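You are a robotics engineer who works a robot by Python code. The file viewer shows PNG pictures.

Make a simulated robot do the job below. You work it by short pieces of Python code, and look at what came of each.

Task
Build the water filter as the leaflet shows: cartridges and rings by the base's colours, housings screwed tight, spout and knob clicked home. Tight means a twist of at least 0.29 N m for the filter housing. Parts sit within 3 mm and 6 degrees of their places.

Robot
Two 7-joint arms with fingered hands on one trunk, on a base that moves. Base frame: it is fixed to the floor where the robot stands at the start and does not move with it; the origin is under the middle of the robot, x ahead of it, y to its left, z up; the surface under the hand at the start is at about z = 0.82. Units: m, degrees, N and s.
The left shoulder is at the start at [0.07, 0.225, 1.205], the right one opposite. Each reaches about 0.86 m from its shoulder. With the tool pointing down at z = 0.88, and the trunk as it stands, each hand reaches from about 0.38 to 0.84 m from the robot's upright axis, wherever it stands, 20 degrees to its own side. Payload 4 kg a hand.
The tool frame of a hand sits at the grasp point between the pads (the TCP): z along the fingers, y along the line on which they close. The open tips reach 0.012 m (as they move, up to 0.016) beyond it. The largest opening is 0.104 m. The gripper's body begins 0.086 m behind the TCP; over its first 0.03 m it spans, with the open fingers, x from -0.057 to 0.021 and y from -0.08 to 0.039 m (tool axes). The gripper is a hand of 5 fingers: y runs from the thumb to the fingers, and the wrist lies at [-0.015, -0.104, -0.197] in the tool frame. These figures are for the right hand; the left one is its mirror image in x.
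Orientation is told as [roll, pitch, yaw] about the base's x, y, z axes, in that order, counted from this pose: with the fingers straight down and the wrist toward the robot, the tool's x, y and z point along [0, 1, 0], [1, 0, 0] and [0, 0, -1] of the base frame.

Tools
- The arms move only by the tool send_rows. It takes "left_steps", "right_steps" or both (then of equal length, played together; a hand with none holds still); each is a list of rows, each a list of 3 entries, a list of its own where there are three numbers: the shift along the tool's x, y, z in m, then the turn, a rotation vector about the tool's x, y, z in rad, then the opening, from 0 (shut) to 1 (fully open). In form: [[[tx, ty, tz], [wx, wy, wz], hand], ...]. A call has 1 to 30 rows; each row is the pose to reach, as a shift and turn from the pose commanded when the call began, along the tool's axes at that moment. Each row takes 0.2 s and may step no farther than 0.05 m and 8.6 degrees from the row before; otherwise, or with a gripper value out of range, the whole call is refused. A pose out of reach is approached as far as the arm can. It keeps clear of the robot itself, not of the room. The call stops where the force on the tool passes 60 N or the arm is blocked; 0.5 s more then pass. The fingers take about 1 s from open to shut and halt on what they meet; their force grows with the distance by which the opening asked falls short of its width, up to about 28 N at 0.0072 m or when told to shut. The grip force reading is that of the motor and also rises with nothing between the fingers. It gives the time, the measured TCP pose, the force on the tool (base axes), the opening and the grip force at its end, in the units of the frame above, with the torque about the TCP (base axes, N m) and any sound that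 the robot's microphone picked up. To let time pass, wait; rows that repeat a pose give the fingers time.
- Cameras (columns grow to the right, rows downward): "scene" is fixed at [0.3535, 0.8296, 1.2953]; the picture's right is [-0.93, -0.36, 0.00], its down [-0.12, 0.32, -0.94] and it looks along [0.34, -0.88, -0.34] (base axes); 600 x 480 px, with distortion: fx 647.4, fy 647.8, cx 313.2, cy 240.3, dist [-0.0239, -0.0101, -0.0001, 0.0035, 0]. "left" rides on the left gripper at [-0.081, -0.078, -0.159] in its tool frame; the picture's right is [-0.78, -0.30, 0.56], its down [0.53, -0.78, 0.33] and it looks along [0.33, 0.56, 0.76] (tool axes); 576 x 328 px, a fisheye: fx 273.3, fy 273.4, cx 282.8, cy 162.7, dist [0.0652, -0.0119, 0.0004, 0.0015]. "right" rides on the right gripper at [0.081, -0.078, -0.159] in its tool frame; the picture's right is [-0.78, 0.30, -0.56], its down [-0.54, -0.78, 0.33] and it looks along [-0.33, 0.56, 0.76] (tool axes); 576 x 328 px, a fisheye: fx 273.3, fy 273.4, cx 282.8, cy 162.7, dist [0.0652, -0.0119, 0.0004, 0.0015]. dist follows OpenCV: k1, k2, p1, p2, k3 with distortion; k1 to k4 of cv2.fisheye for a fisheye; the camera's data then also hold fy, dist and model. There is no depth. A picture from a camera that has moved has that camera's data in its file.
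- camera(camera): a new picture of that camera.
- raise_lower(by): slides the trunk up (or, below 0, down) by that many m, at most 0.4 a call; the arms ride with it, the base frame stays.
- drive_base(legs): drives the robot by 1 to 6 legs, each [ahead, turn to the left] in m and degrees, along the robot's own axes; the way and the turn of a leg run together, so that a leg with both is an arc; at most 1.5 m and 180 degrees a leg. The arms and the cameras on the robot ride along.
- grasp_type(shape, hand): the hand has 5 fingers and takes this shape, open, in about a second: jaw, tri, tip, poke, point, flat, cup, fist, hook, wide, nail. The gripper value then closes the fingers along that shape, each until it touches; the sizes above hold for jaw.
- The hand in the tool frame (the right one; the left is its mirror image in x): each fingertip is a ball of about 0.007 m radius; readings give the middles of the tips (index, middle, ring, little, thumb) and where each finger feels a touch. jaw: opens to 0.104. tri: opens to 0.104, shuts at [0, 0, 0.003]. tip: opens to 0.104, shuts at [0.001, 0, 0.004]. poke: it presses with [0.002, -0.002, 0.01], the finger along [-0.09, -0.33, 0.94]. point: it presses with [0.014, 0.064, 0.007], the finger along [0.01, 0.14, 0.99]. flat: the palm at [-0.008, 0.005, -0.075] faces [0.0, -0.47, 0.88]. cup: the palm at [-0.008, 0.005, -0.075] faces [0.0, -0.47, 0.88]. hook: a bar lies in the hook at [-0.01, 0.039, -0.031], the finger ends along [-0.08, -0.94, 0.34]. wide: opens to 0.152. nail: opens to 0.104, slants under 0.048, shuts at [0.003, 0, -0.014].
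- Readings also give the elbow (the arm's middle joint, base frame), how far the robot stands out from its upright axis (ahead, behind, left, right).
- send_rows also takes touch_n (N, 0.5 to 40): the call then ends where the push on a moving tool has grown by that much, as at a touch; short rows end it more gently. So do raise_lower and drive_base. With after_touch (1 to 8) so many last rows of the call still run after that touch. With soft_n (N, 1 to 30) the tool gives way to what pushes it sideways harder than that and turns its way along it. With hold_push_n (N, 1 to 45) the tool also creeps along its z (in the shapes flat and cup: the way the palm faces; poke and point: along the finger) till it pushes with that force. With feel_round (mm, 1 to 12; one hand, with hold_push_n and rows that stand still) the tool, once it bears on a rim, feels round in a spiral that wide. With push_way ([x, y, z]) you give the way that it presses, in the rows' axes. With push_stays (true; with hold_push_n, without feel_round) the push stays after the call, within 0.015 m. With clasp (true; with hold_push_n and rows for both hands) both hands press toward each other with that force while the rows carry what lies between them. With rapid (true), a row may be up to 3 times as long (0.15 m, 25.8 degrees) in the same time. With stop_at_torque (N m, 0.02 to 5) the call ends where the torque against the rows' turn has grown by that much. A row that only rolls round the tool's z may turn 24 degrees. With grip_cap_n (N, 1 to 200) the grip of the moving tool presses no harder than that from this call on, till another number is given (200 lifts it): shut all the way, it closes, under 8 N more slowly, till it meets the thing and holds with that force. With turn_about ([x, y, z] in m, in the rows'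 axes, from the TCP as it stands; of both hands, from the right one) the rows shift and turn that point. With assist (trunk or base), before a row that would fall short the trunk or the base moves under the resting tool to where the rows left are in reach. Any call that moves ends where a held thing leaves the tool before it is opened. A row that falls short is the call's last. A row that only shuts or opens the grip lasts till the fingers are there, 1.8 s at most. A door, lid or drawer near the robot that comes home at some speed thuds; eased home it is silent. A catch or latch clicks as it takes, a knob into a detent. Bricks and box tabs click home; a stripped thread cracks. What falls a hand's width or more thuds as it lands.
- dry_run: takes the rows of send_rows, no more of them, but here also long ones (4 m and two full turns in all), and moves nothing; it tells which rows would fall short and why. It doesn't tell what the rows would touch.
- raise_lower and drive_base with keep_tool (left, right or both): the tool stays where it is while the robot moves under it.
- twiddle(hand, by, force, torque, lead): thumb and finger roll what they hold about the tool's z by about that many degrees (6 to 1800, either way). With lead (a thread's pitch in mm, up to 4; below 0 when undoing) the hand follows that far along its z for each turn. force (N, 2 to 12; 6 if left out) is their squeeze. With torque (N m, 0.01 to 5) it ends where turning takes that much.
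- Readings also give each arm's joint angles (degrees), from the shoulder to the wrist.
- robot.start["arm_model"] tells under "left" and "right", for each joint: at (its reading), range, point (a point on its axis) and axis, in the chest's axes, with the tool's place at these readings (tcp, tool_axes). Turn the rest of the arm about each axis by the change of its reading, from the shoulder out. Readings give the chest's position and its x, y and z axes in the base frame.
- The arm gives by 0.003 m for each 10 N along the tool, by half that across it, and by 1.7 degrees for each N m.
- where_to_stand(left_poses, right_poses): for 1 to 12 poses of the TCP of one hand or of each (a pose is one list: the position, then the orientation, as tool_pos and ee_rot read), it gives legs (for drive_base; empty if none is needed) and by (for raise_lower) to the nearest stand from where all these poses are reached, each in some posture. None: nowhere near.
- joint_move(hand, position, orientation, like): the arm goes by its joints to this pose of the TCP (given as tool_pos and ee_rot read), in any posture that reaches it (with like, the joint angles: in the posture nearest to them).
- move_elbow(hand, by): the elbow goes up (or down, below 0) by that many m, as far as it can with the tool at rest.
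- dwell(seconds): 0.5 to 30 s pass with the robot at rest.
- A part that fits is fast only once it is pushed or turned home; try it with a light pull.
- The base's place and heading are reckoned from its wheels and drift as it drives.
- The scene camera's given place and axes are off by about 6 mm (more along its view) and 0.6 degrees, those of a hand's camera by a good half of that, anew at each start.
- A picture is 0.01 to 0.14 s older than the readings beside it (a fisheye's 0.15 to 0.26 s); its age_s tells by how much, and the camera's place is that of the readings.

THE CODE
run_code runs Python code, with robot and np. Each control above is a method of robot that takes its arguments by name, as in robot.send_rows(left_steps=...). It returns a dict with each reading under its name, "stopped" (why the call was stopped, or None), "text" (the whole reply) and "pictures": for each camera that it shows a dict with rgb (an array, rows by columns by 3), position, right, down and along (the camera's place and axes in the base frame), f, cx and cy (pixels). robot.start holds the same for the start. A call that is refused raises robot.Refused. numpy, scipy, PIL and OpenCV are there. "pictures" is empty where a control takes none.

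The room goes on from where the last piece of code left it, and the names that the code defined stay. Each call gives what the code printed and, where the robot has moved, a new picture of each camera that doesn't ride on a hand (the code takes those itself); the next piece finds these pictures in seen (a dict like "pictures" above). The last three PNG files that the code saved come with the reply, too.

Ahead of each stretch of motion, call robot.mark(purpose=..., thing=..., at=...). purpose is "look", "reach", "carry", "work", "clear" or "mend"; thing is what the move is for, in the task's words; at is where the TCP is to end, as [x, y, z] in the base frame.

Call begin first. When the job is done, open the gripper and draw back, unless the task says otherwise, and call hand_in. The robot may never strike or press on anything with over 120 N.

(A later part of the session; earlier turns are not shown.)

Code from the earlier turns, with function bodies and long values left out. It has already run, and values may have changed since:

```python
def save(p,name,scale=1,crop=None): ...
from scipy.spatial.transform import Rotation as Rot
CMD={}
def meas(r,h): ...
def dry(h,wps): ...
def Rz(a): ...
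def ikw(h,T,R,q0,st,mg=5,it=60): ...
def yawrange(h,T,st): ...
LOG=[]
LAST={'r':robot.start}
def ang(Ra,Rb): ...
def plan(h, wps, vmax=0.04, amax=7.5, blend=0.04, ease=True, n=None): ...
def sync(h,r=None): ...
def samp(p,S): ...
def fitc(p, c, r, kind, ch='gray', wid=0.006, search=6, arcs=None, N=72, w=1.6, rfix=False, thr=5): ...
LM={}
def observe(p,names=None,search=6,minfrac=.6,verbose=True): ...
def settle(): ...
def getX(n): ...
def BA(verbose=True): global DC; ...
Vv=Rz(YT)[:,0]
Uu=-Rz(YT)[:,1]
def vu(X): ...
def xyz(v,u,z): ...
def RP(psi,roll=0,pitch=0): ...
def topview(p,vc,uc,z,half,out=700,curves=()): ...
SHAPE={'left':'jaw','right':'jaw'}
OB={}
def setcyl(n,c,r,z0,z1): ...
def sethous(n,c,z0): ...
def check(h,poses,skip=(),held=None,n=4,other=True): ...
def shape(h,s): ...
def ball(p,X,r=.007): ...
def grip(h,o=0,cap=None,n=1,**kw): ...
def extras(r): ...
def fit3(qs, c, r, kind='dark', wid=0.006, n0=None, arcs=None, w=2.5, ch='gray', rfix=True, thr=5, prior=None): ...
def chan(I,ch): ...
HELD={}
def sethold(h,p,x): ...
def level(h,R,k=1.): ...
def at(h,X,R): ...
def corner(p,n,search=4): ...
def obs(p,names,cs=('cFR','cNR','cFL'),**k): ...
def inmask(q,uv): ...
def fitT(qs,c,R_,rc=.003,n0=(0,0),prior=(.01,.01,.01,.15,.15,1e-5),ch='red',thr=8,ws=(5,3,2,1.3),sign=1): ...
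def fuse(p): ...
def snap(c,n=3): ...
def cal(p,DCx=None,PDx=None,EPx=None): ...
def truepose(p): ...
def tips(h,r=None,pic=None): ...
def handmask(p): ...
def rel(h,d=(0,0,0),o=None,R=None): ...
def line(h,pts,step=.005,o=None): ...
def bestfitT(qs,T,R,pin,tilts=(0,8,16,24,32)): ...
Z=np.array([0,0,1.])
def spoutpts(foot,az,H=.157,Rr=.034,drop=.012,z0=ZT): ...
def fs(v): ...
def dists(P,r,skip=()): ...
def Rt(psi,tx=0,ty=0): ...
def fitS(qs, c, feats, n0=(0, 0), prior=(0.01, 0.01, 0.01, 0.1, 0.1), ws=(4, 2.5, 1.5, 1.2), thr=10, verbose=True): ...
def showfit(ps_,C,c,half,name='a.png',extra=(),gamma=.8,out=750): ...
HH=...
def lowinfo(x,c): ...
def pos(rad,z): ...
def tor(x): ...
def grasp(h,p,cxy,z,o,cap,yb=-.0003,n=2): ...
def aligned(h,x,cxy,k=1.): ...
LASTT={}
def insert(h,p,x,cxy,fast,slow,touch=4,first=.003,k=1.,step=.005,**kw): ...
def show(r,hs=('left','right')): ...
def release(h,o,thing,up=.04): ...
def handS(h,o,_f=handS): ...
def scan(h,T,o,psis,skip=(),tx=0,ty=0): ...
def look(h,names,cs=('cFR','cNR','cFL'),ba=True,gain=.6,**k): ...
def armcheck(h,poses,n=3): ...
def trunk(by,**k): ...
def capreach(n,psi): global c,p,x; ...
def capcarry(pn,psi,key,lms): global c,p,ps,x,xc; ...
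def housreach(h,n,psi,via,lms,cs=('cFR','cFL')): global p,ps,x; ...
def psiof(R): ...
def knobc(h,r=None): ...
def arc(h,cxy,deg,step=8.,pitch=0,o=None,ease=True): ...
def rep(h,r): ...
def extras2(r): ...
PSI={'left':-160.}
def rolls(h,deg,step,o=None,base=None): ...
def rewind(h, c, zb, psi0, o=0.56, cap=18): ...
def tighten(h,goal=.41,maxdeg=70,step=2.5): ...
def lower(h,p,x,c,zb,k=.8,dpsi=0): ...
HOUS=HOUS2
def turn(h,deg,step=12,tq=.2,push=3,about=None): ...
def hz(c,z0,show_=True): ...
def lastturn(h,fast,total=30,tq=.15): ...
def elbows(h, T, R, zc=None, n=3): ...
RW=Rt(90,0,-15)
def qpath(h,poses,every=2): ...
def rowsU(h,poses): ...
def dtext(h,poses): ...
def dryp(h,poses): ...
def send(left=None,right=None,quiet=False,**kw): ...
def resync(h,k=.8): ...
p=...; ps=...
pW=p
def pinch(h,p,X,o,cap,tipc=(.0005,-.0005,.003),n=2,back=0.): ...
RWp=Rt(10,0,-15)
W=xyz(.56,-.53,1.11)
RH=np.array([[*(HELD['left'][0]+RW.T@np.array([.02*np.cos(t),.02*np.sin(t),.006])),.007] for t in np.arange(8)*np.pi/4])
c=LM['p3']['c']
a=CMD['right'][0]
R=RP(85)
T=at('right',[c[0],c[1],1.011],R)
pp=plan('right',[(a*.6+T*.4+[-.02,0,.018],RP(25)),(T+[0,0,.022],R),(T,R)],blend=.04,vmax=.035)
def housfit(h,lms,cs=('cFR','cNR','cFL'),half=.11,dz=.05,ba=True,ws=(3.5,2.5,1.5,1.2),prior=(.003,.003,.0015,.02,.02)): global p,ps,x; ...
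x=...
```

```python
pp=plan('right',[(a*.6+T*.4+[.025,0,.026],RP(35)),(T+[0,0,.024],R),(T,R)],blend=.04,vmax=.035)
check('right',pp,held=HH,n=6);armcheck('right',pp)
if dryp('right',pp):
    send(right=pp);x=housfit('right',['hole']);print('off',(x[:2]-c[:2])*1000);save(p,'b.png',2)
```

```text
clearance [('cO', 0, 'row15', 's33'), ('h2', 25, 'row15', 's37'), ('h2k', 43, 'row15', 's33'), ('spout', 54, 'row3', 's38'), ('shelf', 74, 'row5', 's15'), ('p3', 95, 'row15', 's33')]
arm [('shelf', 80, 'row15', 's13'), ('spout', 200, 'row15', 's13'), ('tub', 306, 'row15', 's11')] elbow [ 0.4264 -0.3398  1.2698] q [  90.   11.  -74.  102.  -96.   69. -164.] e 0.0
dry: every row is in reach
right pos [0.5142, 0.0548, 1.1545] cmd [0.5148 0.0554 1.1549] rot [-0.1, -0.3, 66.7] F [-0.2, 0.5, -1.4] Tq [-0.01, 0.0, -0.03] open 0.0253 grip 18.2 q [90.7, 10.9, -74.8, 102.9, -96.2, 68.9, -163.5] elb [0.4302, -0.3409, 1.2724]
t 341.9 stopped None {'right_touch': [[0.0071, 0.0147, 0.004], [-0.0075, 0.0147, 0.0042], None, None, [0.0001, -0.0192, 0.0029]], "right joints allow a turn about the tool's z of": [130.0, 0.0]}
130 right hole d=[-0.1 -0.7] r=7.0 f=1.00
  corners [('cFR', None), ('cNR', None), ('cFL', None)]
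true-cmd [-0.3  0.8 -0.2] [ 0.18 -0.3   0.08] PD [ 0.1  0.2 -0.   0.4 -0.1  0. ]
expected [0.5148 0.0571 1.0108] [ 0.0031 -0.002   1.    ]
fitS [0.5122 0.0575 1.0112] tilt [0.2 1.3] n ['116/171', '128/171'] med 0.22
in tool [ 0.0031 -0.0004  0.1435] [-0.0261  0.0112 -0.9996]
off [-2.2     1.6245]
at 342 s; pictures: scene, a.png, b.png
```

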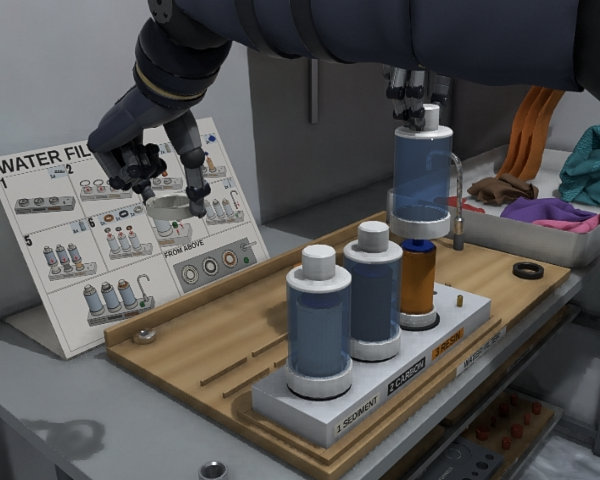

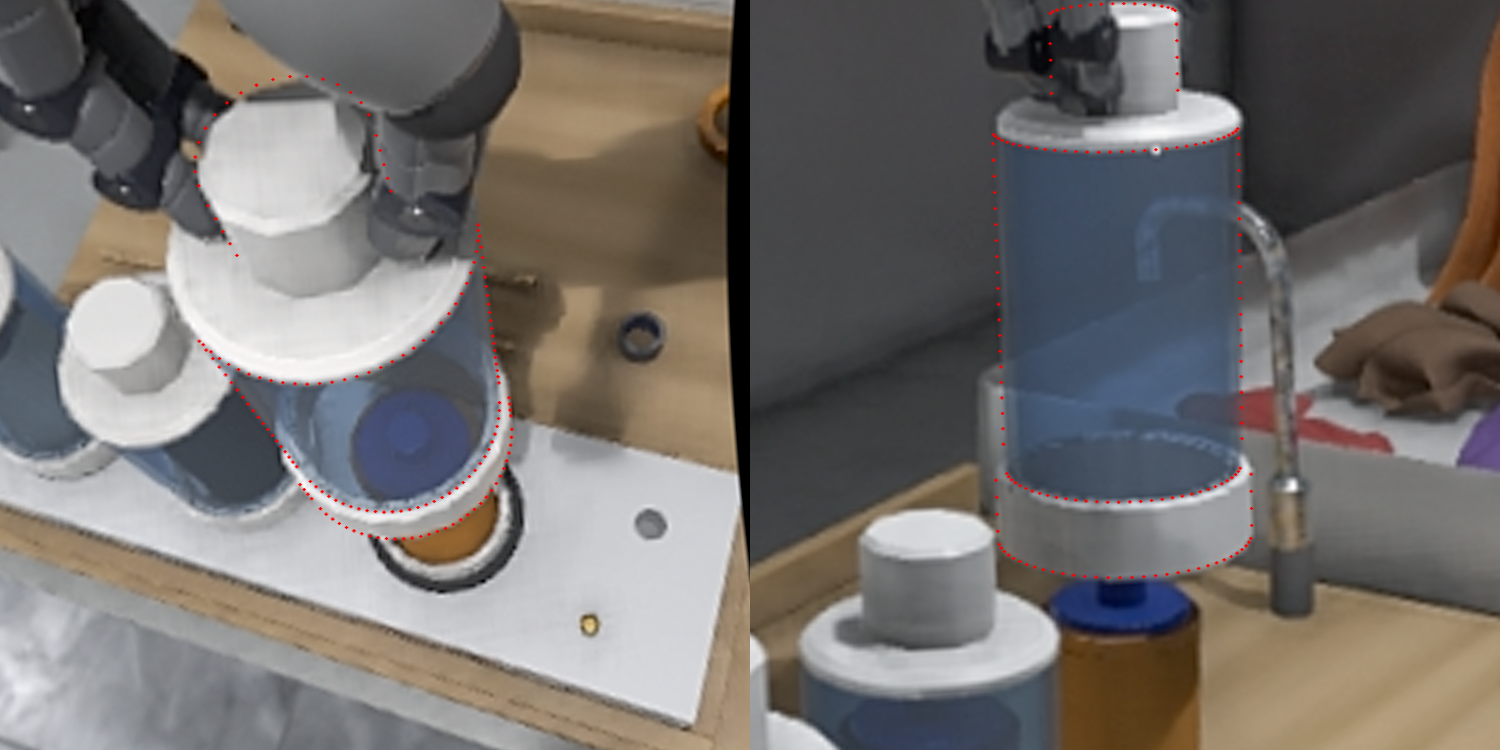

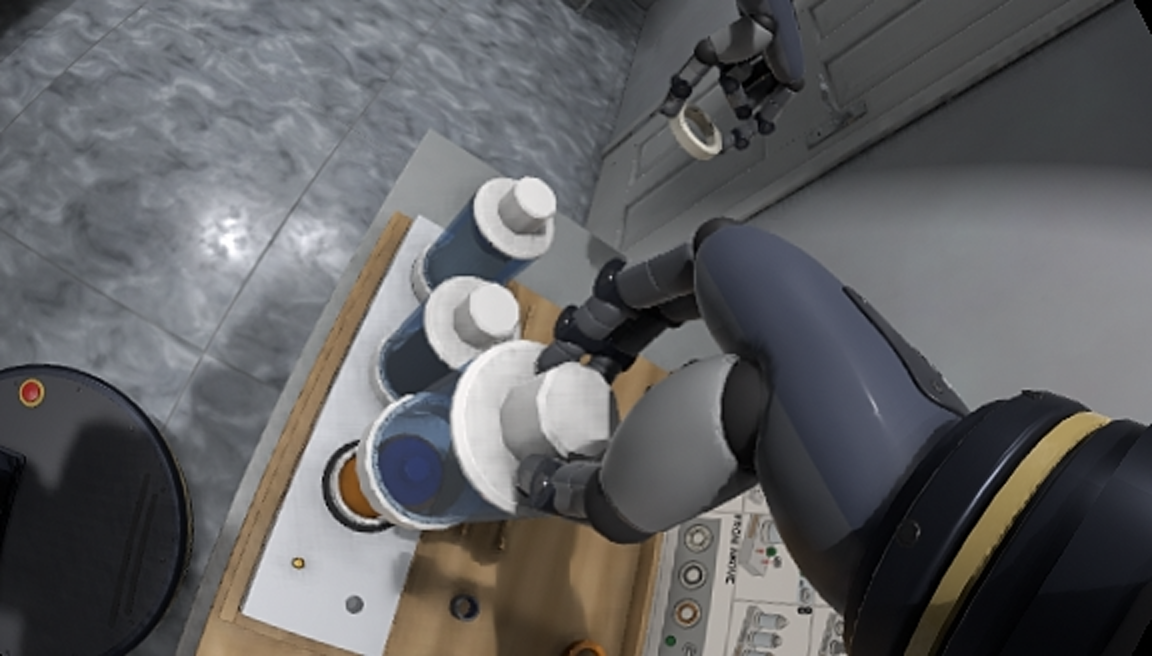

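```python
sethold('right',p,x)
lower('right',p,x,c,.912,k=.9,dpsi=0)
x=housfit('right',['hole'],half=.07,dz=.02)
print('off',(x[:2]-c[:2])*1000)
```

```text
held (array([ 0.0031, -0.0004,  0.1435]), array([-0.0261,  0.0112, -0.9996]))
dry: every row is in reach
right pos [0.5144, 0.0529, 1.0578] cmd [0.5138 0.0546 1.0556] rot [-1.3, -0.6, 66.7] F [0.8, 0.7, -1.9] Tq [-0.01, 0.03, -0.03] open 0.0253 grip 17.7 q [81.8, 13.0, -83.1, 106.1, -108.2, 61.3, -162.4] elb [0.4215, -0.3514, 1.2197]
t 344.1 stopped None {'right_touch': [[0.0066, 0.0149, 0.0041], [-0.0065, 0.0153, 0.0032], None, None, [0.0, -0.0187, 0.0032]], "right joints allow a turn about the tool's z of": [130.0, 0.0]}
132 right hole d=[ 0.9 -0.3] r=6.9 f=1.00
  corners [('cFR', None), ('cNR', array([0.6, 0.4])), ('cFL', None)]
true-cmd [ 0.5 -1.   1.7] [ 0.08 -0.11  0.12] PD [-0.4  0.1 -0.2  0.3  0.4 -0.3]
expected [0.5149 0.0545 0.9138] [0.0035 0.0002 1.    ]
fitS [0.5144 0.0548 0.914 ] tilt [0.2 0.3] n ['107/171', '103/171'] med 0.28
in tool [ 0.0036 -0.0002  0.1434] [-0.0291  0.0081 -0.9995]
off [-0.0018 -1.0604]
at 345 s; pictures: scene, a.png
```

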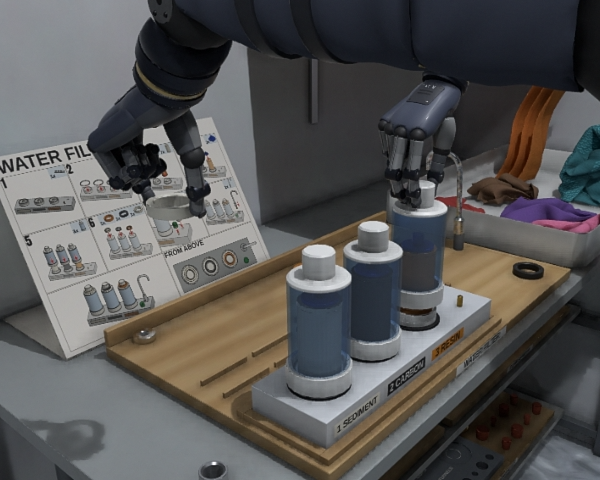

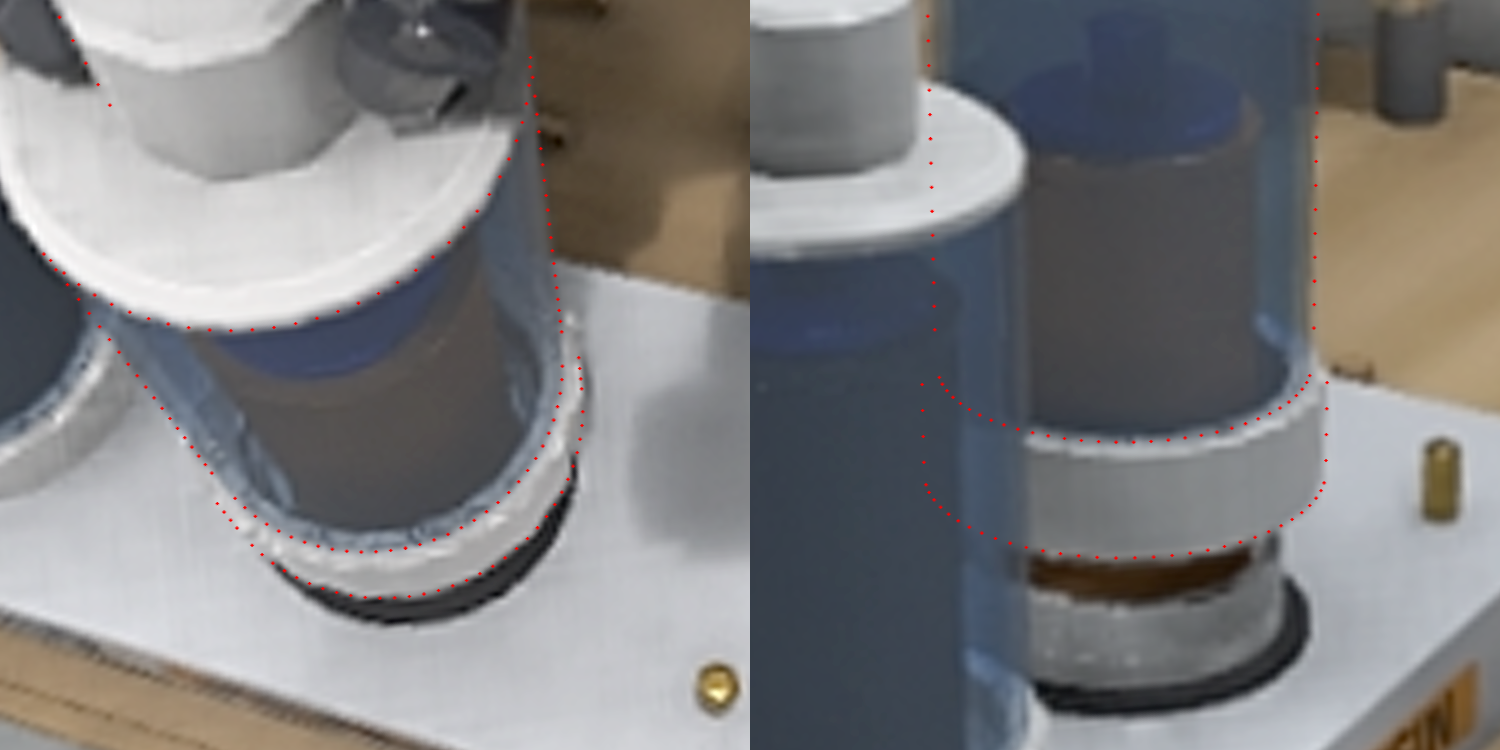

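```python
sethold('right',p,x)
r=insert('right',p,x,c,.011,.024,k=.8,touch=5,first=.001)
rep('right',r)
r=settle();rep('right',r)
ps=snap('scene');x2,C=fitS([cal(ps)],np.r_[c[:2],x[2]-(LASTT['right'][2]-r['right_tool_pos'][2])],HOUS,prior=(.001,.001,.002,.01,.01),ws=(3,2,1.5,1.2));showfit([ps],C,np.r_[c[:2],.93],.07)
Pl=CMD['right'][0]
print(dtext('right',[(Pl,RP(s),0) for s in range(80,-101,-10)]).split('\n')[0][:300])
```

```text
held (array([ 0.0036, -0.0002,  0.1434]), array([-0.0291,  0.0081, -0.9995]))
right pos [0.5146, 0.0558, 1.0416] cmd [0.5146 0.0558 1.0416] rot [-1.2, -0.5, 66.7] F [0.3, 0.5, -2.1] Tq [-0.03, 0.0, 0.01] open 0.0254 grip 17.8 q [80.4, 12.9, -84.4, 106.0, -110.2, 60.1, -162.2] elb [0.4204, -0.3497, 1.2086]
t 346.6 stopped stopped in row 7 (right hand): the force on the tool changed by as much as was asked; the commanded pose now lies on the row's line, as far along as the tool got {'right_touch': [[0.0065, 0.0153, 0.0035], [-0.0071, 0.0161, 0.0049], None, None, [0.0003, -0.0176, 0.0024]], "right joints allow a turn about the tool's z of": [130.0, 0.0]}
went down 0.0158 bottom at 0.8982
psi 85.2 z 1.0416 F [0.3, 0.5, -2.1] None Tq [-0.03, 0.0, 0.01] grip 17.8 knob [0.5149 0.0546 1.0381] stop stopped in row 7 (right hand): the force on the tool changed by as much as was asked; the commanded pose now lies on the row's line, as far along as the tool got
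psi 85.2 z 1.0416 F [2.0, 1.3, -1.5] [1.72, 1.43, -1.52] Tq [0.02, 0.0, -0.05] grip 17.6 knob [0.5149 0.0546 1.0381] stop None
fitS [0.5147 0.0572 0.8972] tilt [0.9 0.4] n ['106/171'] med 0.27
right hand would fall short: row 15, 16, 17, 18, 19 (row 15: the arm would meet the robot's body; short by 0.0 m and 8.0 degrees; no clear posture reaches the last pose from here; it does with the tool turned by [13.0, -7.0, 0.0] degrees about the base axes; with assist the robot looks for a place f
at 347 s; pictures: scene, a.png
```

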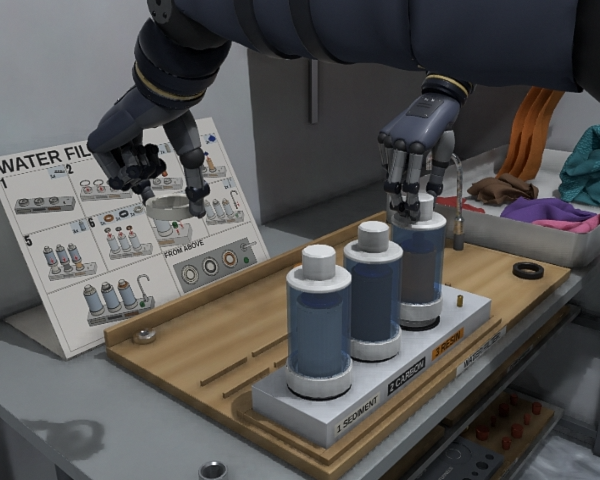

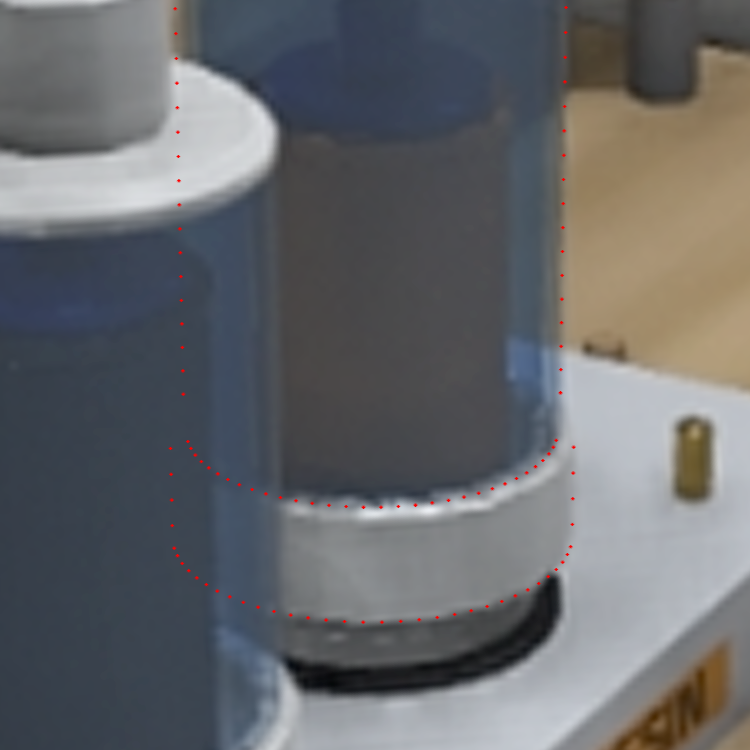

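```python
PSI['right']=85.
robot.mark(purpose='work',thing='filter housing',at=[*c[:2].tolist(),1.03])
r=send(right=arc('right',np.array([.5150,.0555]),-128),hold_push_n=3,stop_at_torque=.2,quiet=True);PSI['right']=psiof(meas(r,'right')[1]);rep('right',r);tot=85.2-PSI['right']
print(r['right_joint angles'],r['right_elbow']);hz(c,.8962)
print(dtext('right',[(np.r_[c[:2],1.043],RP(s),0) for s in (-30,0,30,60,80,90,95,100,105)]).split('\n')[0][:200])
```

```text
psi -43.0 z 1.0396 F [1.8, -0.9, 1.5] None Tq [0.03, 0.02, 0.05] grip 18.1 knob [0.5137 0.0562 1.0361] stop None
[92.6, -19.8, -96.8, 80.6, -104.2, 116.3, -31.9] [0.4343, -0.163, 1.273]
fitS [0.5145 0.0559 0.8958] tilt [0.  0.4] n ['105/171'] med 0.32
right hand would fall short: row 8, 9 (row 8: joint 7 at its end (1 is at the shoulder); short by 0.0 m and 7.0 degrees; another posture of the arm reaches the last pose; with assist the robot looks f
at 351 s; pictures: scene, a.png
```

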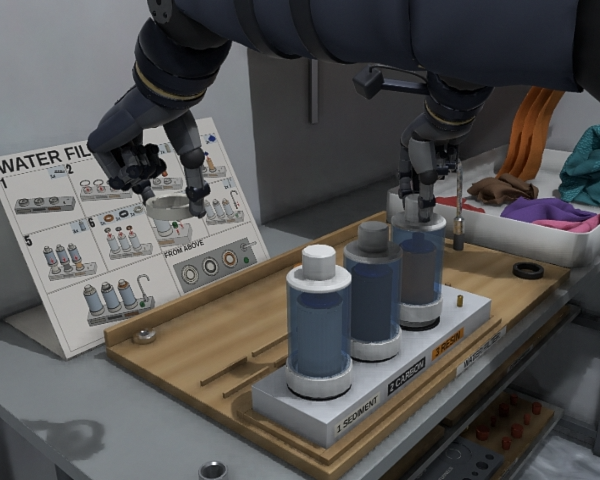

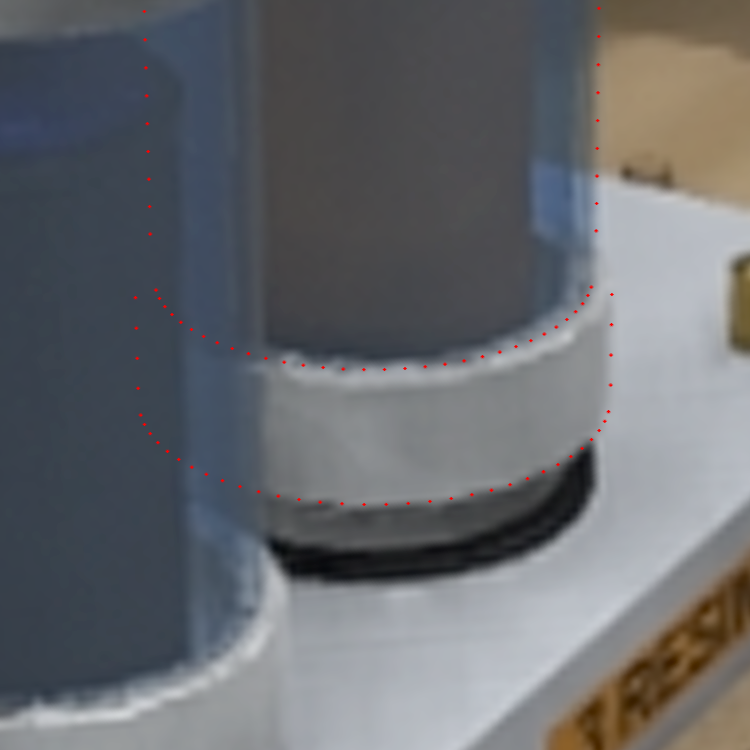

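```python
c3=np.array([.5144,.0558]);zb=.8965
for i in range(3):
    r=rewind('right',c3,zb,92)
    if not r: break
    a0=PSI['right'];r=turn('right',-138,step=13);tot+=a0-PSI['right'];zb=zb-.00153;hz(c,zb-.0007);print('total',tot,r['text'].split('\n')[-1][:150])
    if r['stopped']: break
```

```text
after rewind err [-1.2  2.1  0.5] F [1.0, 0.0, 1.4] stop None q [92.0, 12.8, -95.6, 102.8, -95.0, 47.6, -171.6]
psi 92.0 z 1.042 F [0.0, 0.4, 0.5] None Tq [0.01, 0.02, 0.0] grip 12.9 knob [0.5149 0.0541 1.0385] stop None
turned -138.2
psi -46.2 z 1.0404 F [-0.4, -3.4, 2.0] None Tq [-0.07, 0.0, 0.04] grip 17.7 knob [0.5136 0.0567 1.0369] stop None
fitS [0.5149 0.0559 0.8943] tilt [0. 0.] n ['109/171'] med 0.37
total 266.44096470257546 chest axes: [[0.9848, -0.1735, 0.0], [0.1735, 0.9848, 0.0005], [-0.0001, -0.0005, 1.0]]
after rewind err [-0.2 -2.6  0.1] F [0.2, 0.0, -0.5] stop None q [90.7, 12.5, -94.8, 102.2, -94.8, 48.1, -172.0]
psi 91.9 z 1.0391 F [0.9, 1.3, -0.4] None Tq [0.06, 0.01, -0.04] grip 18.0 knob [0.5152 0.0549 1.0356] stop None
turned -137.9
psi -45.9 z 1.0381 F [0.7, -2.6, 2.6] None Tq [-0.02, 0.01, 0.03] grip 18.4 knob [0.5142 0.0549 1.0346] stop None
fitS [0.5145 0.0559 0.8928] tilt [0.  0.5] n ['101/171'] med 0.32
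total 404.3614470538632 chest axes: [[0.9849, -0.1734, -0.0003], [0.1734, 0.9849, 0.0], [0.0003, 0.0, 1.0]]
after rewind err [-0.4 -3.4  0.8] F [1.0, -1.1, -0.3] stop None q [91.1, 12.3, -95.6, 102.1, -94.7, 47.4, -171.8]
psi 92.0 z 1.0368 F [0.8, 2.3, 0.8] None Tq [0.04, -0.03, -0.03] grip 17.9 knob [0.514  0.0571 1.0333] stop None
turned -137.8
psi -45.8 z 1.0364 F [3.2, 0.6, 3.8] None Tq [-0.07, -0.05, 0.0] grip 17.8 knob [0.5146 0.0557 1.0329] stop None
fitS [0.5145 0.0559 0.8914] tilt [0.  0.4] n ['107/171'] med 0.3
total 542.1819294051509 chest axes: [[0.9848, -0.1734, -0.0007], [0.1734, 0.9848, -0.0004], [0.0008, 0.0003, 1.0]]
at 378 s; pictures: scene, a.png
```

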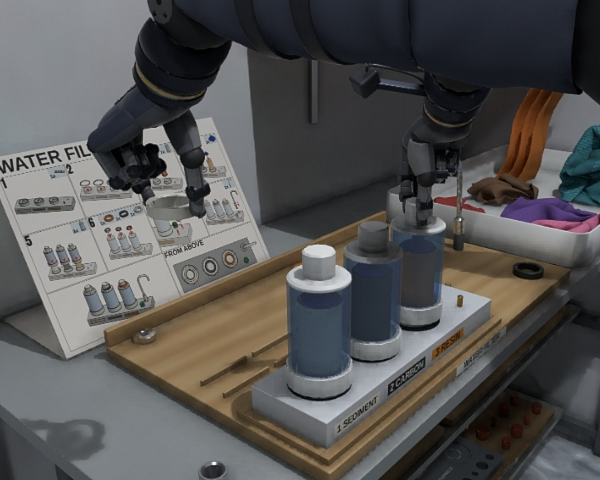

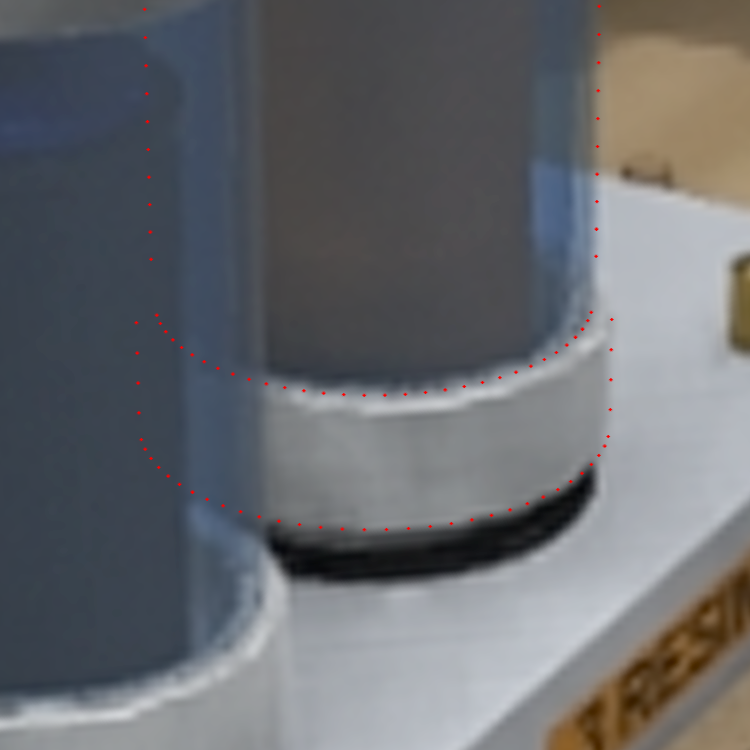

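```python
print(dtext('right',[(CMD['right'][0],RP(s),0) for s in (-48,-50,-52,-54,-56)]).split('\n')[0][:200])
for i in range(3):
    r=rewind('right',c3,zb,92.5)
    if not r: break
    a0=PSI['right'];r=turn('right',-143,step=13);tot+=a0-PSI['right'];zb=zb-.00159;hz(c,zb-.0007);print('total',tot,r['right_joint angles'])
    if r['stopped']: break
```

```text
every row is in reach
after rewind err [ 1.2 -0.4  0.6] F [-0.4, -0.3, 0.0] stop None q [90.9, 12.8, -95.6, 102.7, -95.2, 47.6, -171.9]
psi 92.2 z 1.0374 F [0.7, 0.0, 0.0] None Tq [0.01, 0.02, -0.03] grip 18.2 knob [0.513  0.0564 1.0339] stop None
turned -142.9
psi -50.4 z 1.0355 F [3.2, 3.2, 3.4] None Tq [0.0, 0.0, 0.09] grip 18.0 knob [0.5135 0.0556 1.032 ] stop None
fitS [0.5148 0.0559 0.8891] tilt [0.7 0.3] n ['112/171'] med 0.3
total 685.1024117564386 [92.5, -20.7, -97.2, 78.1, -101.0, 116.5, -25.3]
after rewind err [1.9 0.6 1.2] F [0.2, 0.5, -0.3] stop None q [92.6, 12.6, -97.8, 102.8, -94.2, 45.4, -171.6]
psi 92.3 z 1.0352 F [-1.0, -0.4, -0.8] None Tq [0.04, -0.03, 0.02] grip 18.5 knob [0.514  0.0559 1.0317] stop None
turned -143.3
psi -50.8 z 1.0336 F [-0.2, -1.1, 3.3] None Tq [0.0, 0.0, 0.04] grip 17.2 knob [0.5161 0.0558 1.0301] stop None
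fitS [0.5145 0.0559 0.8879] tilt [0.1 0.5] n ['101/171'] med 0.3
total 828.4228941077264 [92.1, -20.5, -97.1, 77.9, -101.5, 116.5, -25.3]
after rewind err [ 1.  -0.4  1.5] F [0.2, -0.9, 0.5] stop None q [94.0, 12.0, -99.6, 101.9, -92.2, 44.0, -172.9]
psi 92.6 z 1.0334 F [0.4, 1.2, 0.0] None Tq [0.04, -0.01, -0.02] grip 12.6 knob [0.5119 0.0555 1.0299] stop None
turned -142.9
psi -50.4 z 1.0316 F [-0.4, 1.3, 2.7] None Tq [-0.01, -0.01, 0.0] grip 18.4 knob [0.514  0.0556 1.0281] stop None
fitS [0.5147 0.0559 0.8863] tilt [0.  0.4] n ['105/171'] med 0.29
total 971.3433764590142 [92.4, -20.9, -98.2, 77.7, -101.1, 115.8, -25.3]
at 406 s; pictures: scene, a.png
```

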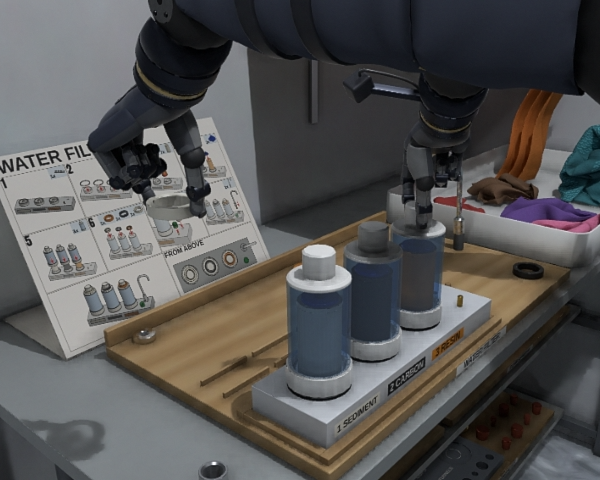

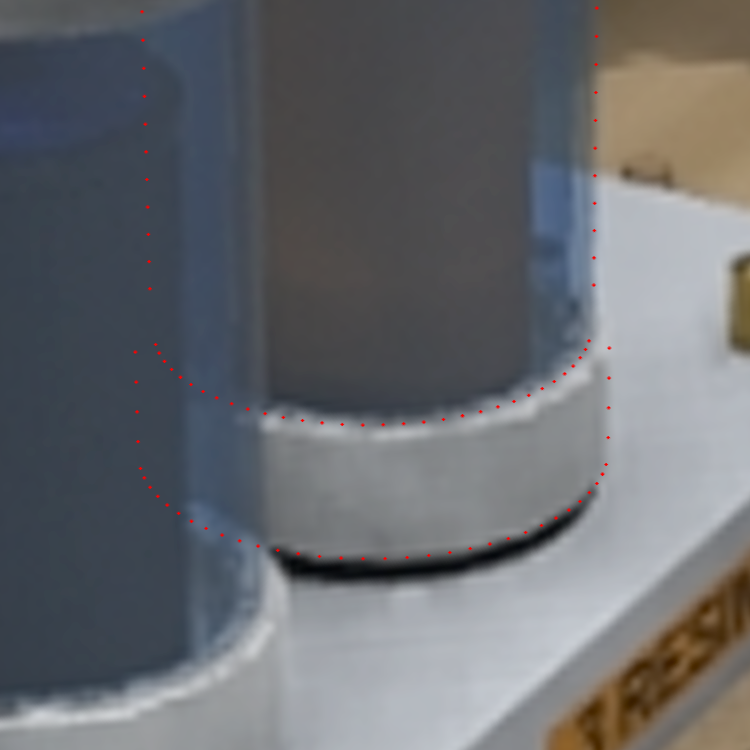

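```python
r=rewind('right',c3,zb,92.5,cap=20)
if r:
    r=lastturn('right',96,total=17);hz(c,.885);print(r['right_joint angles'])
```

```text
after rewind err [-0.7 -2.2  0.6] F [0.2, 0.8, -0.5] stop None q [95.6, 11.7, -101.5, 101.9, -91.2, 41.8, -172.4]
psi 92.4 z 1.0302 F [0.9, 0.3, -0.1] None Tq [-0.01, 0.0, -0.03] grip 14.1 knob [0.5151 0.0558 1.0267] stop None
turned -135.2 of 143.5
psi -42.7 z 1.0298 F [-2.0, 0.6, 0.7] None Tq [0.02, 0.01, 0.21] grip 20.2 knob [0.5145 0.0553 1.0263] stop stopped in row 17 (right hand): the torque grew by the amount asked; the commanded pose is now the measured one
fitS [0.5149 0.0559 0.8852] tilt [0.  0.1] n ['103/171'] med 0.31
[92.6, -19.2, -98.5, 82.3, -104.4, 113.6, -30.0]
at 416 s; pictures: scene, a.png
```

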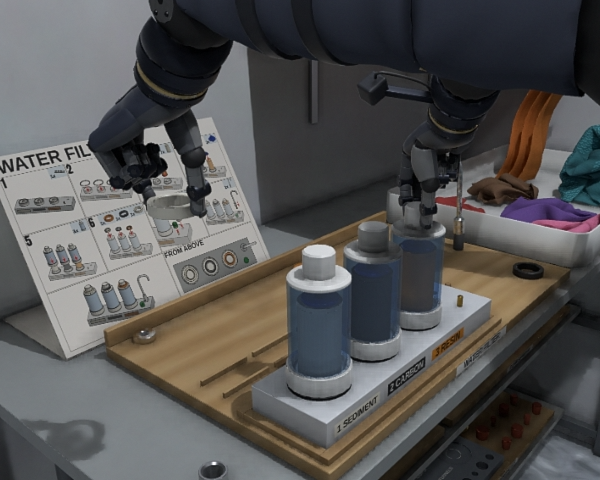

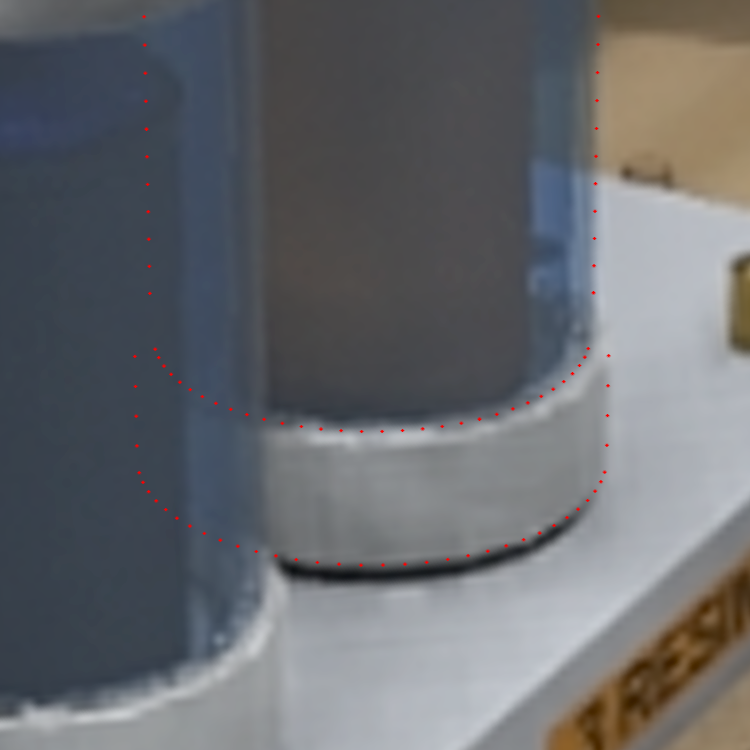

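```python
r=tighten('right',goal=.42,maxdeg=13,step=2.2)
sethous('h3',LM['p3']['c'],.8855);OB.pop('cO',None)
```

```text
from 0.21 turned -7.3
psi -50.0 z 1.0296 F [-1.3, 1.8, 1.1] None Tq [0.03, -0.02, 0.48] grip 27.6 knob [0.513  0.0546 1.0261] stop stopped in row 5 (right hand): the torque grew by the amount asked; the commanded pose is now the measured one
[[0.0089, 0.0193, 0.0035], [-0.0096, 0.0205, 0.0031], [-0.0248, -0.004, -0.0651], [-0.037, -0.005, -0.0699], [-0.004, -0.0214, 0.0021]]
at 418 s; pictures: scene
```

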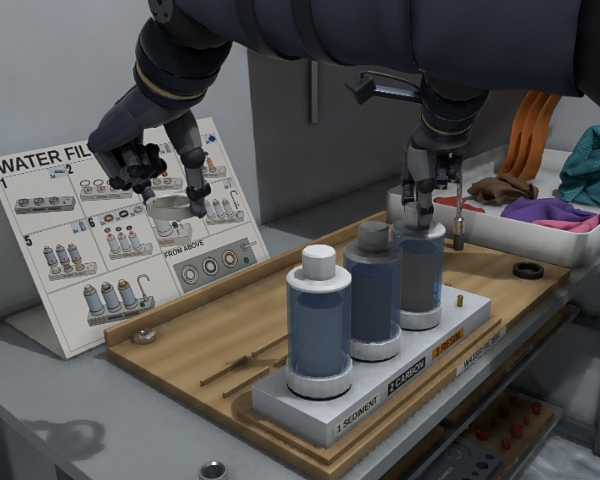

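```python
print([l for r_ in LOG for l in r_['text'].split('\n') if any(w in l for w in('sound','click','crack','thud','microphone'))])
RING=[('c',.0262,.012,'far','gray',0),('c',.0262,.0003,'near','gray',0),('c',.0186,.012,'near','gray',0),('c',.0186,.0003,'far','gray',0),('s',.0262,.002,.010,'gray',0)]
p=snap('left');handmask(p);ps=snap('scene');T,R=truepose(p);n=R@HELD['left'][1]
print(LAST['r']['left_opening'],LAST['r']['left_touch'])
x,C=fitS([cal(p),cal(ps)],T+R@HELD['left'][0],RING,n0=(-n[1],n[0]),prior=(.002,.002,.002,.1,.1));showfit([p,ps],C,x[:3]+.01*Z,.055);print('in tool',R.T@(x[:3]-T))
a=CMD['right'][0];XK=np.r_[LM['rK']['c'][:2],.853]
scan('right',XK,.62,[-30,0,30,60,90],skip=('rK',))
for psi in (-30,0,20,40,60):
    print(psi,dtext('right',[(a+.05*Z,CMD['right'][1],.5),(a*.5+XK*.5+.12*Z,RP(psi/2-10),.6),(XK+.04*Z,RP(psi),.6),(XK,RP(psi),.6)]).split('\n')[0][:150])
```

```text
[]
0.046 [[-0.001, 0.0247, 0.0042], None, None, None, [-0.0006, -0.0258, 0.0029]]
fitS [0.6999 0.3268 1.0941] tilt [ 4.4 -3.6] n ['28/96', '61/96'] med 0.4
in tool [0.0025 0.0002 0.0135]
   -30 [('tub', 47, 15), ('spout', 97, 2)]
   0 [('tub', 58, 15), ('spout', 96, 7)]
   30 [('tub', 66, 25), ('spout', 84, 15)]
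   60 [('tub', 57, 25), ('spout', 88, 15)]
   90 [('tub', 57, 25), ('spout', 93, 22)]
-30 every row is in reach
0 right hand would fall short: row 3, 4 (row 3: joint 4 at its end (1 is at the shoulder); short by 0.107 m and 5.0 degrees; another posture of the arm 
20 right hand would fall short: row 3, 4 (row 3: joint 4 at its end (1 is at the shoulder); short by 0.153 m and 13.0 degrees; another posture of the arm
40 right hand would fall short: row 3, 4 (row 3: joint 4 at its end (1 is at the shoulder); short by 0.173 m and 22.0 degrees; another posture of the arm
60 right hand would fall short: row 3 (row 3: joint 4 at its end (1 is at the shoulder); short by 0.185 m and 31.0 degrees; another posture of the arm re
at 418 s; pictures: scene, a.png
```

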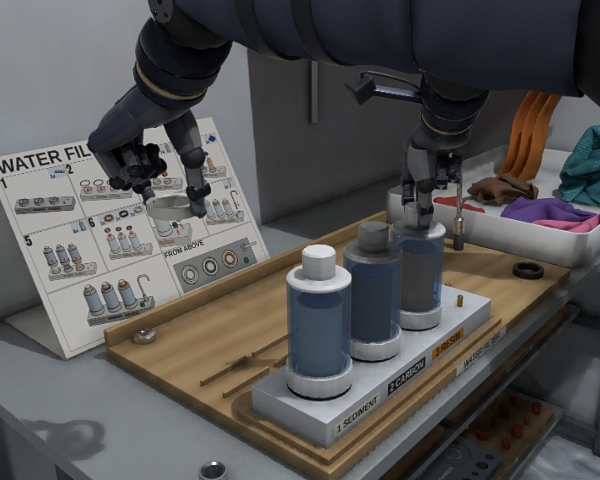

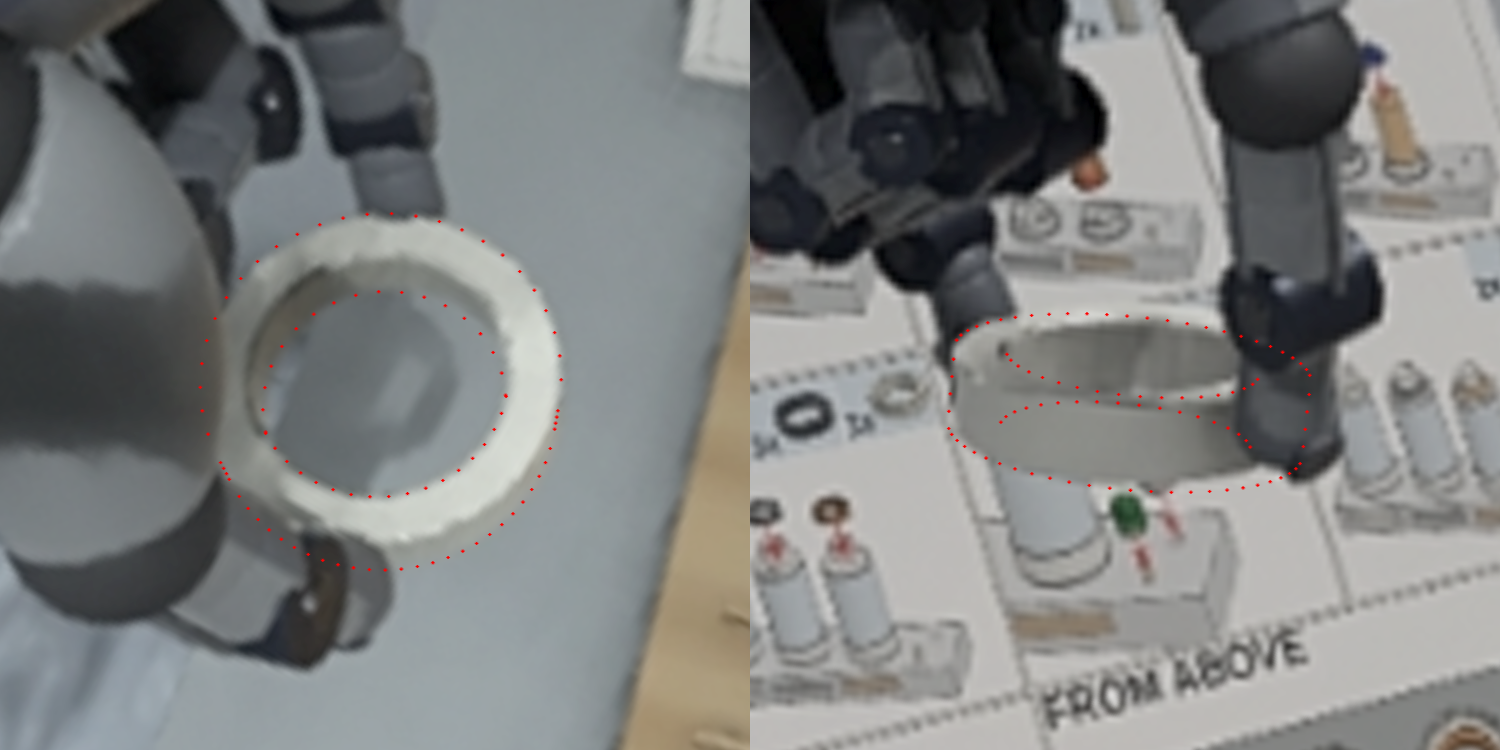

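```python
q=cal(pW);cW_=LM['rW']['c']
for r0,kind in((.0262,'in+'),(.019,'in-')):
    f=fitc(q,np.r_[cW_[:2],.8526],r0,kind,search=0,w=2.5);print(kind,f['c'],f['r'],f['frac'],f['rms'])
q=cal(p);T,R=truepose(p);c0=T+R@HELD['left'][0]+.012*Z;print(c0)
for r0,kind in((.0262,'in+'),(.019,'in-')):
    f=fitc(q,c0,r0,kind,search=0,w=2.5);print(kind,f['c'],f['r'],f['frac'],f['rms'])
RINGW=[('c',.0260,.012,'all','gray',1,('left','right')),('c',.0192,.012,'all','gray',-1,('left','right')),
       ('c',.0260,.0003,'near','gray',0,('scene',)),('c',.0192,.012,'far','gray',-1,('scene',)),('c',.026,.0115,'near','gray',0,('scene',)),('s',.0260,.002,.010,'gray',0,('scene',))]
n=R@HELD['left'][1]
x,C=fitS([cal(p),cal(ps)],T+R@HELD['left'][0],RINGW,n0=(-n[1],n[0]),prior=(.002,.002,.002,.05,.05),ws=(3,2,1.5,1.2));showfit([p,ps],C,x[:3]+.01*Z,.045);print('in tool',R.T@(x[:3]-T))
```

```text
in+ [0.8071 0.0282 0.8526] 0.025670456042045015 0.9027777777777778 0.2718036463669993
in- [0.8068 0.0282 0.8526] 0.018869433302669682 0.7083333333333334 0.2988102094883638
[0.6991 0.3271 1.1081]
in+ [0.6985 0.3259 1.1081] 0.025901405639045725 0.6944444444444444 0.22920863885326562
in- [0.6983 0.3263 1.1081] 0.019247134139863304 0.7083333333333334 0.28783923924516264
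fitS [0.6988 0.3262 1.0951] tilt [1.4 0.6] n ['41/90', '62/79'] med 0.28
in tool [ 0.0016 -0.0008  0.0127]
at 418 s; pictures: a.png
```

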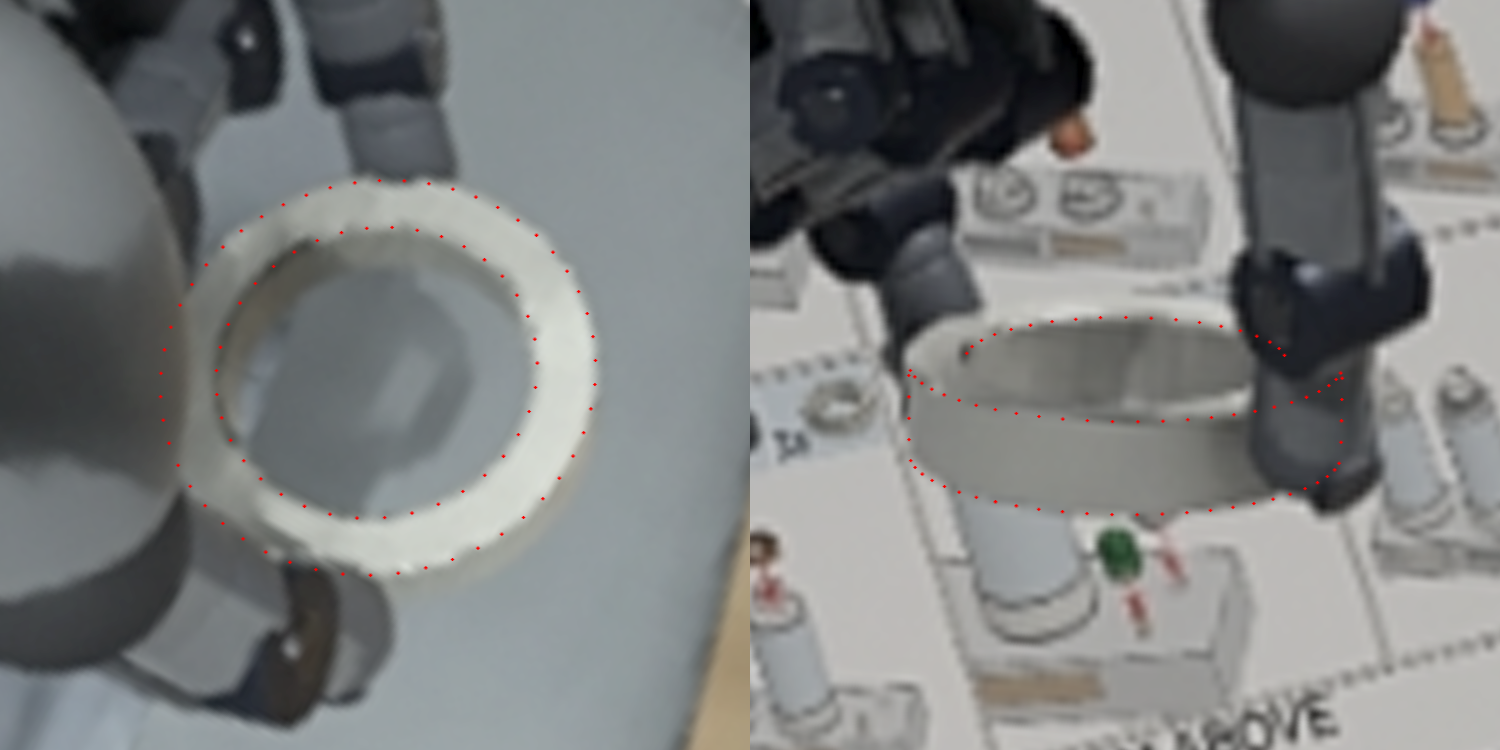

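```python
sethold('left',p,x)
def pair(L,Rr):
    N=max(len(L),len(Rr));L=list(L)+[L[-1]]*(N-len(L));Rr=list(Rr)+[Rr[-1]]*(N-len(Rr));best=(9,0)
    for i in range(N):
        for j in range(max(0,i-2),min(N,i+3)):
            A=handS('left',L[i][2]);B=handS('right',Rr[j][2]);PA=L[i][0]+A[:,:3]@L[i][1].T;PB=Rr[j][0]+B[:,:3]@Rr[j][1].T
            d=(np.linalg.norm(PA[:,None]-PB[None],axis=2)-A[:,3][:,None]-B[:,3][None]).min()
            if d<best[0]: best=(d,i)
    print('hands apart',round(best[0]*1000),'row',best[1])
release('right',.55,'third housing');resync('right');resync('left')
a=CMD['right'][0].copy();RK=RP(-35)
pr=plan('right',[(a+.05*Z,None,.58),(xyz(.47,.03,1.06),RP(-40),.66),(XK+.09*Z+.005*Vv,RK,.68),(XK+.033*Z,RK,.68)],blend=.04)
check('right',pr,n=5,other=False);armcheck('right',pr+[(XK,RK,.6)])
c=LM['p1']['c'];RL=level('left',Rt(10,0,-15));TL=at('left',[c[0],c[1],1.052],RL)
pl=plan('left',[(TL+.025*Z-.01*Uu,RL),(TL,RL)],blend=.02,vmax=.03);pl=[tuple(CMD['left'])]*(len(pr)-len(pl))+pl
check('left',pl,n=3,other=False);pair(pl,pr)
robot.mark(purpose='reach',thing='black ring (right hand); white ring to its housing (left hand)',at=XK.tolist())
if dryp('right',pr+[(XK,RK,.6)]) and dryp('left',pl):
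    send(left=pl,right=pr)
```

```text
held (array([ 0.0016, -0.0008,  0.0127]), array([-0.2794,  0.0195, -0.96  ]))
resync [ 0.15  0.17 -0.8 ] [ 1.2 -0.4 -2. ]
resync [ 0.07 -0.21 -0.02] [ 1.6  2.  -3.6]
clearance [('h3k', 9, 'row0', 's16'), ('h3', 21, 'row0', 's5'), ('rK', 27, 'row13', 's0'), ('h2', 40, 'row0', 's16'), ('h2k', 49, 'row0', 's16')]
arm [('shelf', 95, 'row13', 's13'), ('spout', 164, 'row14', 's3'), ('tub', 165, 'row14', 's5')] elbow [ 0.3681 -0.4411  1.2068] q [  82.   30. -134.  132. -144.   97.  -18.] e 0.0
clearance [('h1k', 29, 'row13', 's3'), ('h1', 55, 'row13', 's3'), ('h2', 83, 'row13', 's3')]
hands apart 111 row 0
dry: every row is in reach
dry: every row is in reach
left pos [0.5775, 0.2476, 1.063] cmd [0.579  0.2474 1.0646] rot [-16.3, -1.3, -8.7] F [0.0, -0.5, -0.3] Tq [-0.02, 0.02, 0.02] open 0.0456 grip 5.7 q [111.6, 95.1, -113.6, 127.7, 74.8, -49.8, 44.2] elb [0.2398, 0.5298, 1.2489]
right pos [0.3845, -0.2541, 0.8858] cmd [ 0.3839 -0.2541  0.886 ] rot [0.0, 0.0, -53.7] F [0.2, -0.3, -0.6] Tq [-0.02, -0.03, 0.01] open 0.0669 grip 0.0 q [92.4, 25.5, -138.7, 136.9, -136.2, 93.8, -12.4] elb [0.388, -0.4203, 1.2568]
t 422.5 stopped None {'left_touch': [[-0.0011, 0.0243, 0.004], None, None, None, [0.0004, -0.0265, 0.0028]], "left joints allow a turn about the tool's z of": [200.0, -130.0], "right joints allow a turn about the tool's z of": [250.0, -30.0]}
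at 422 s; pictures: scene
```

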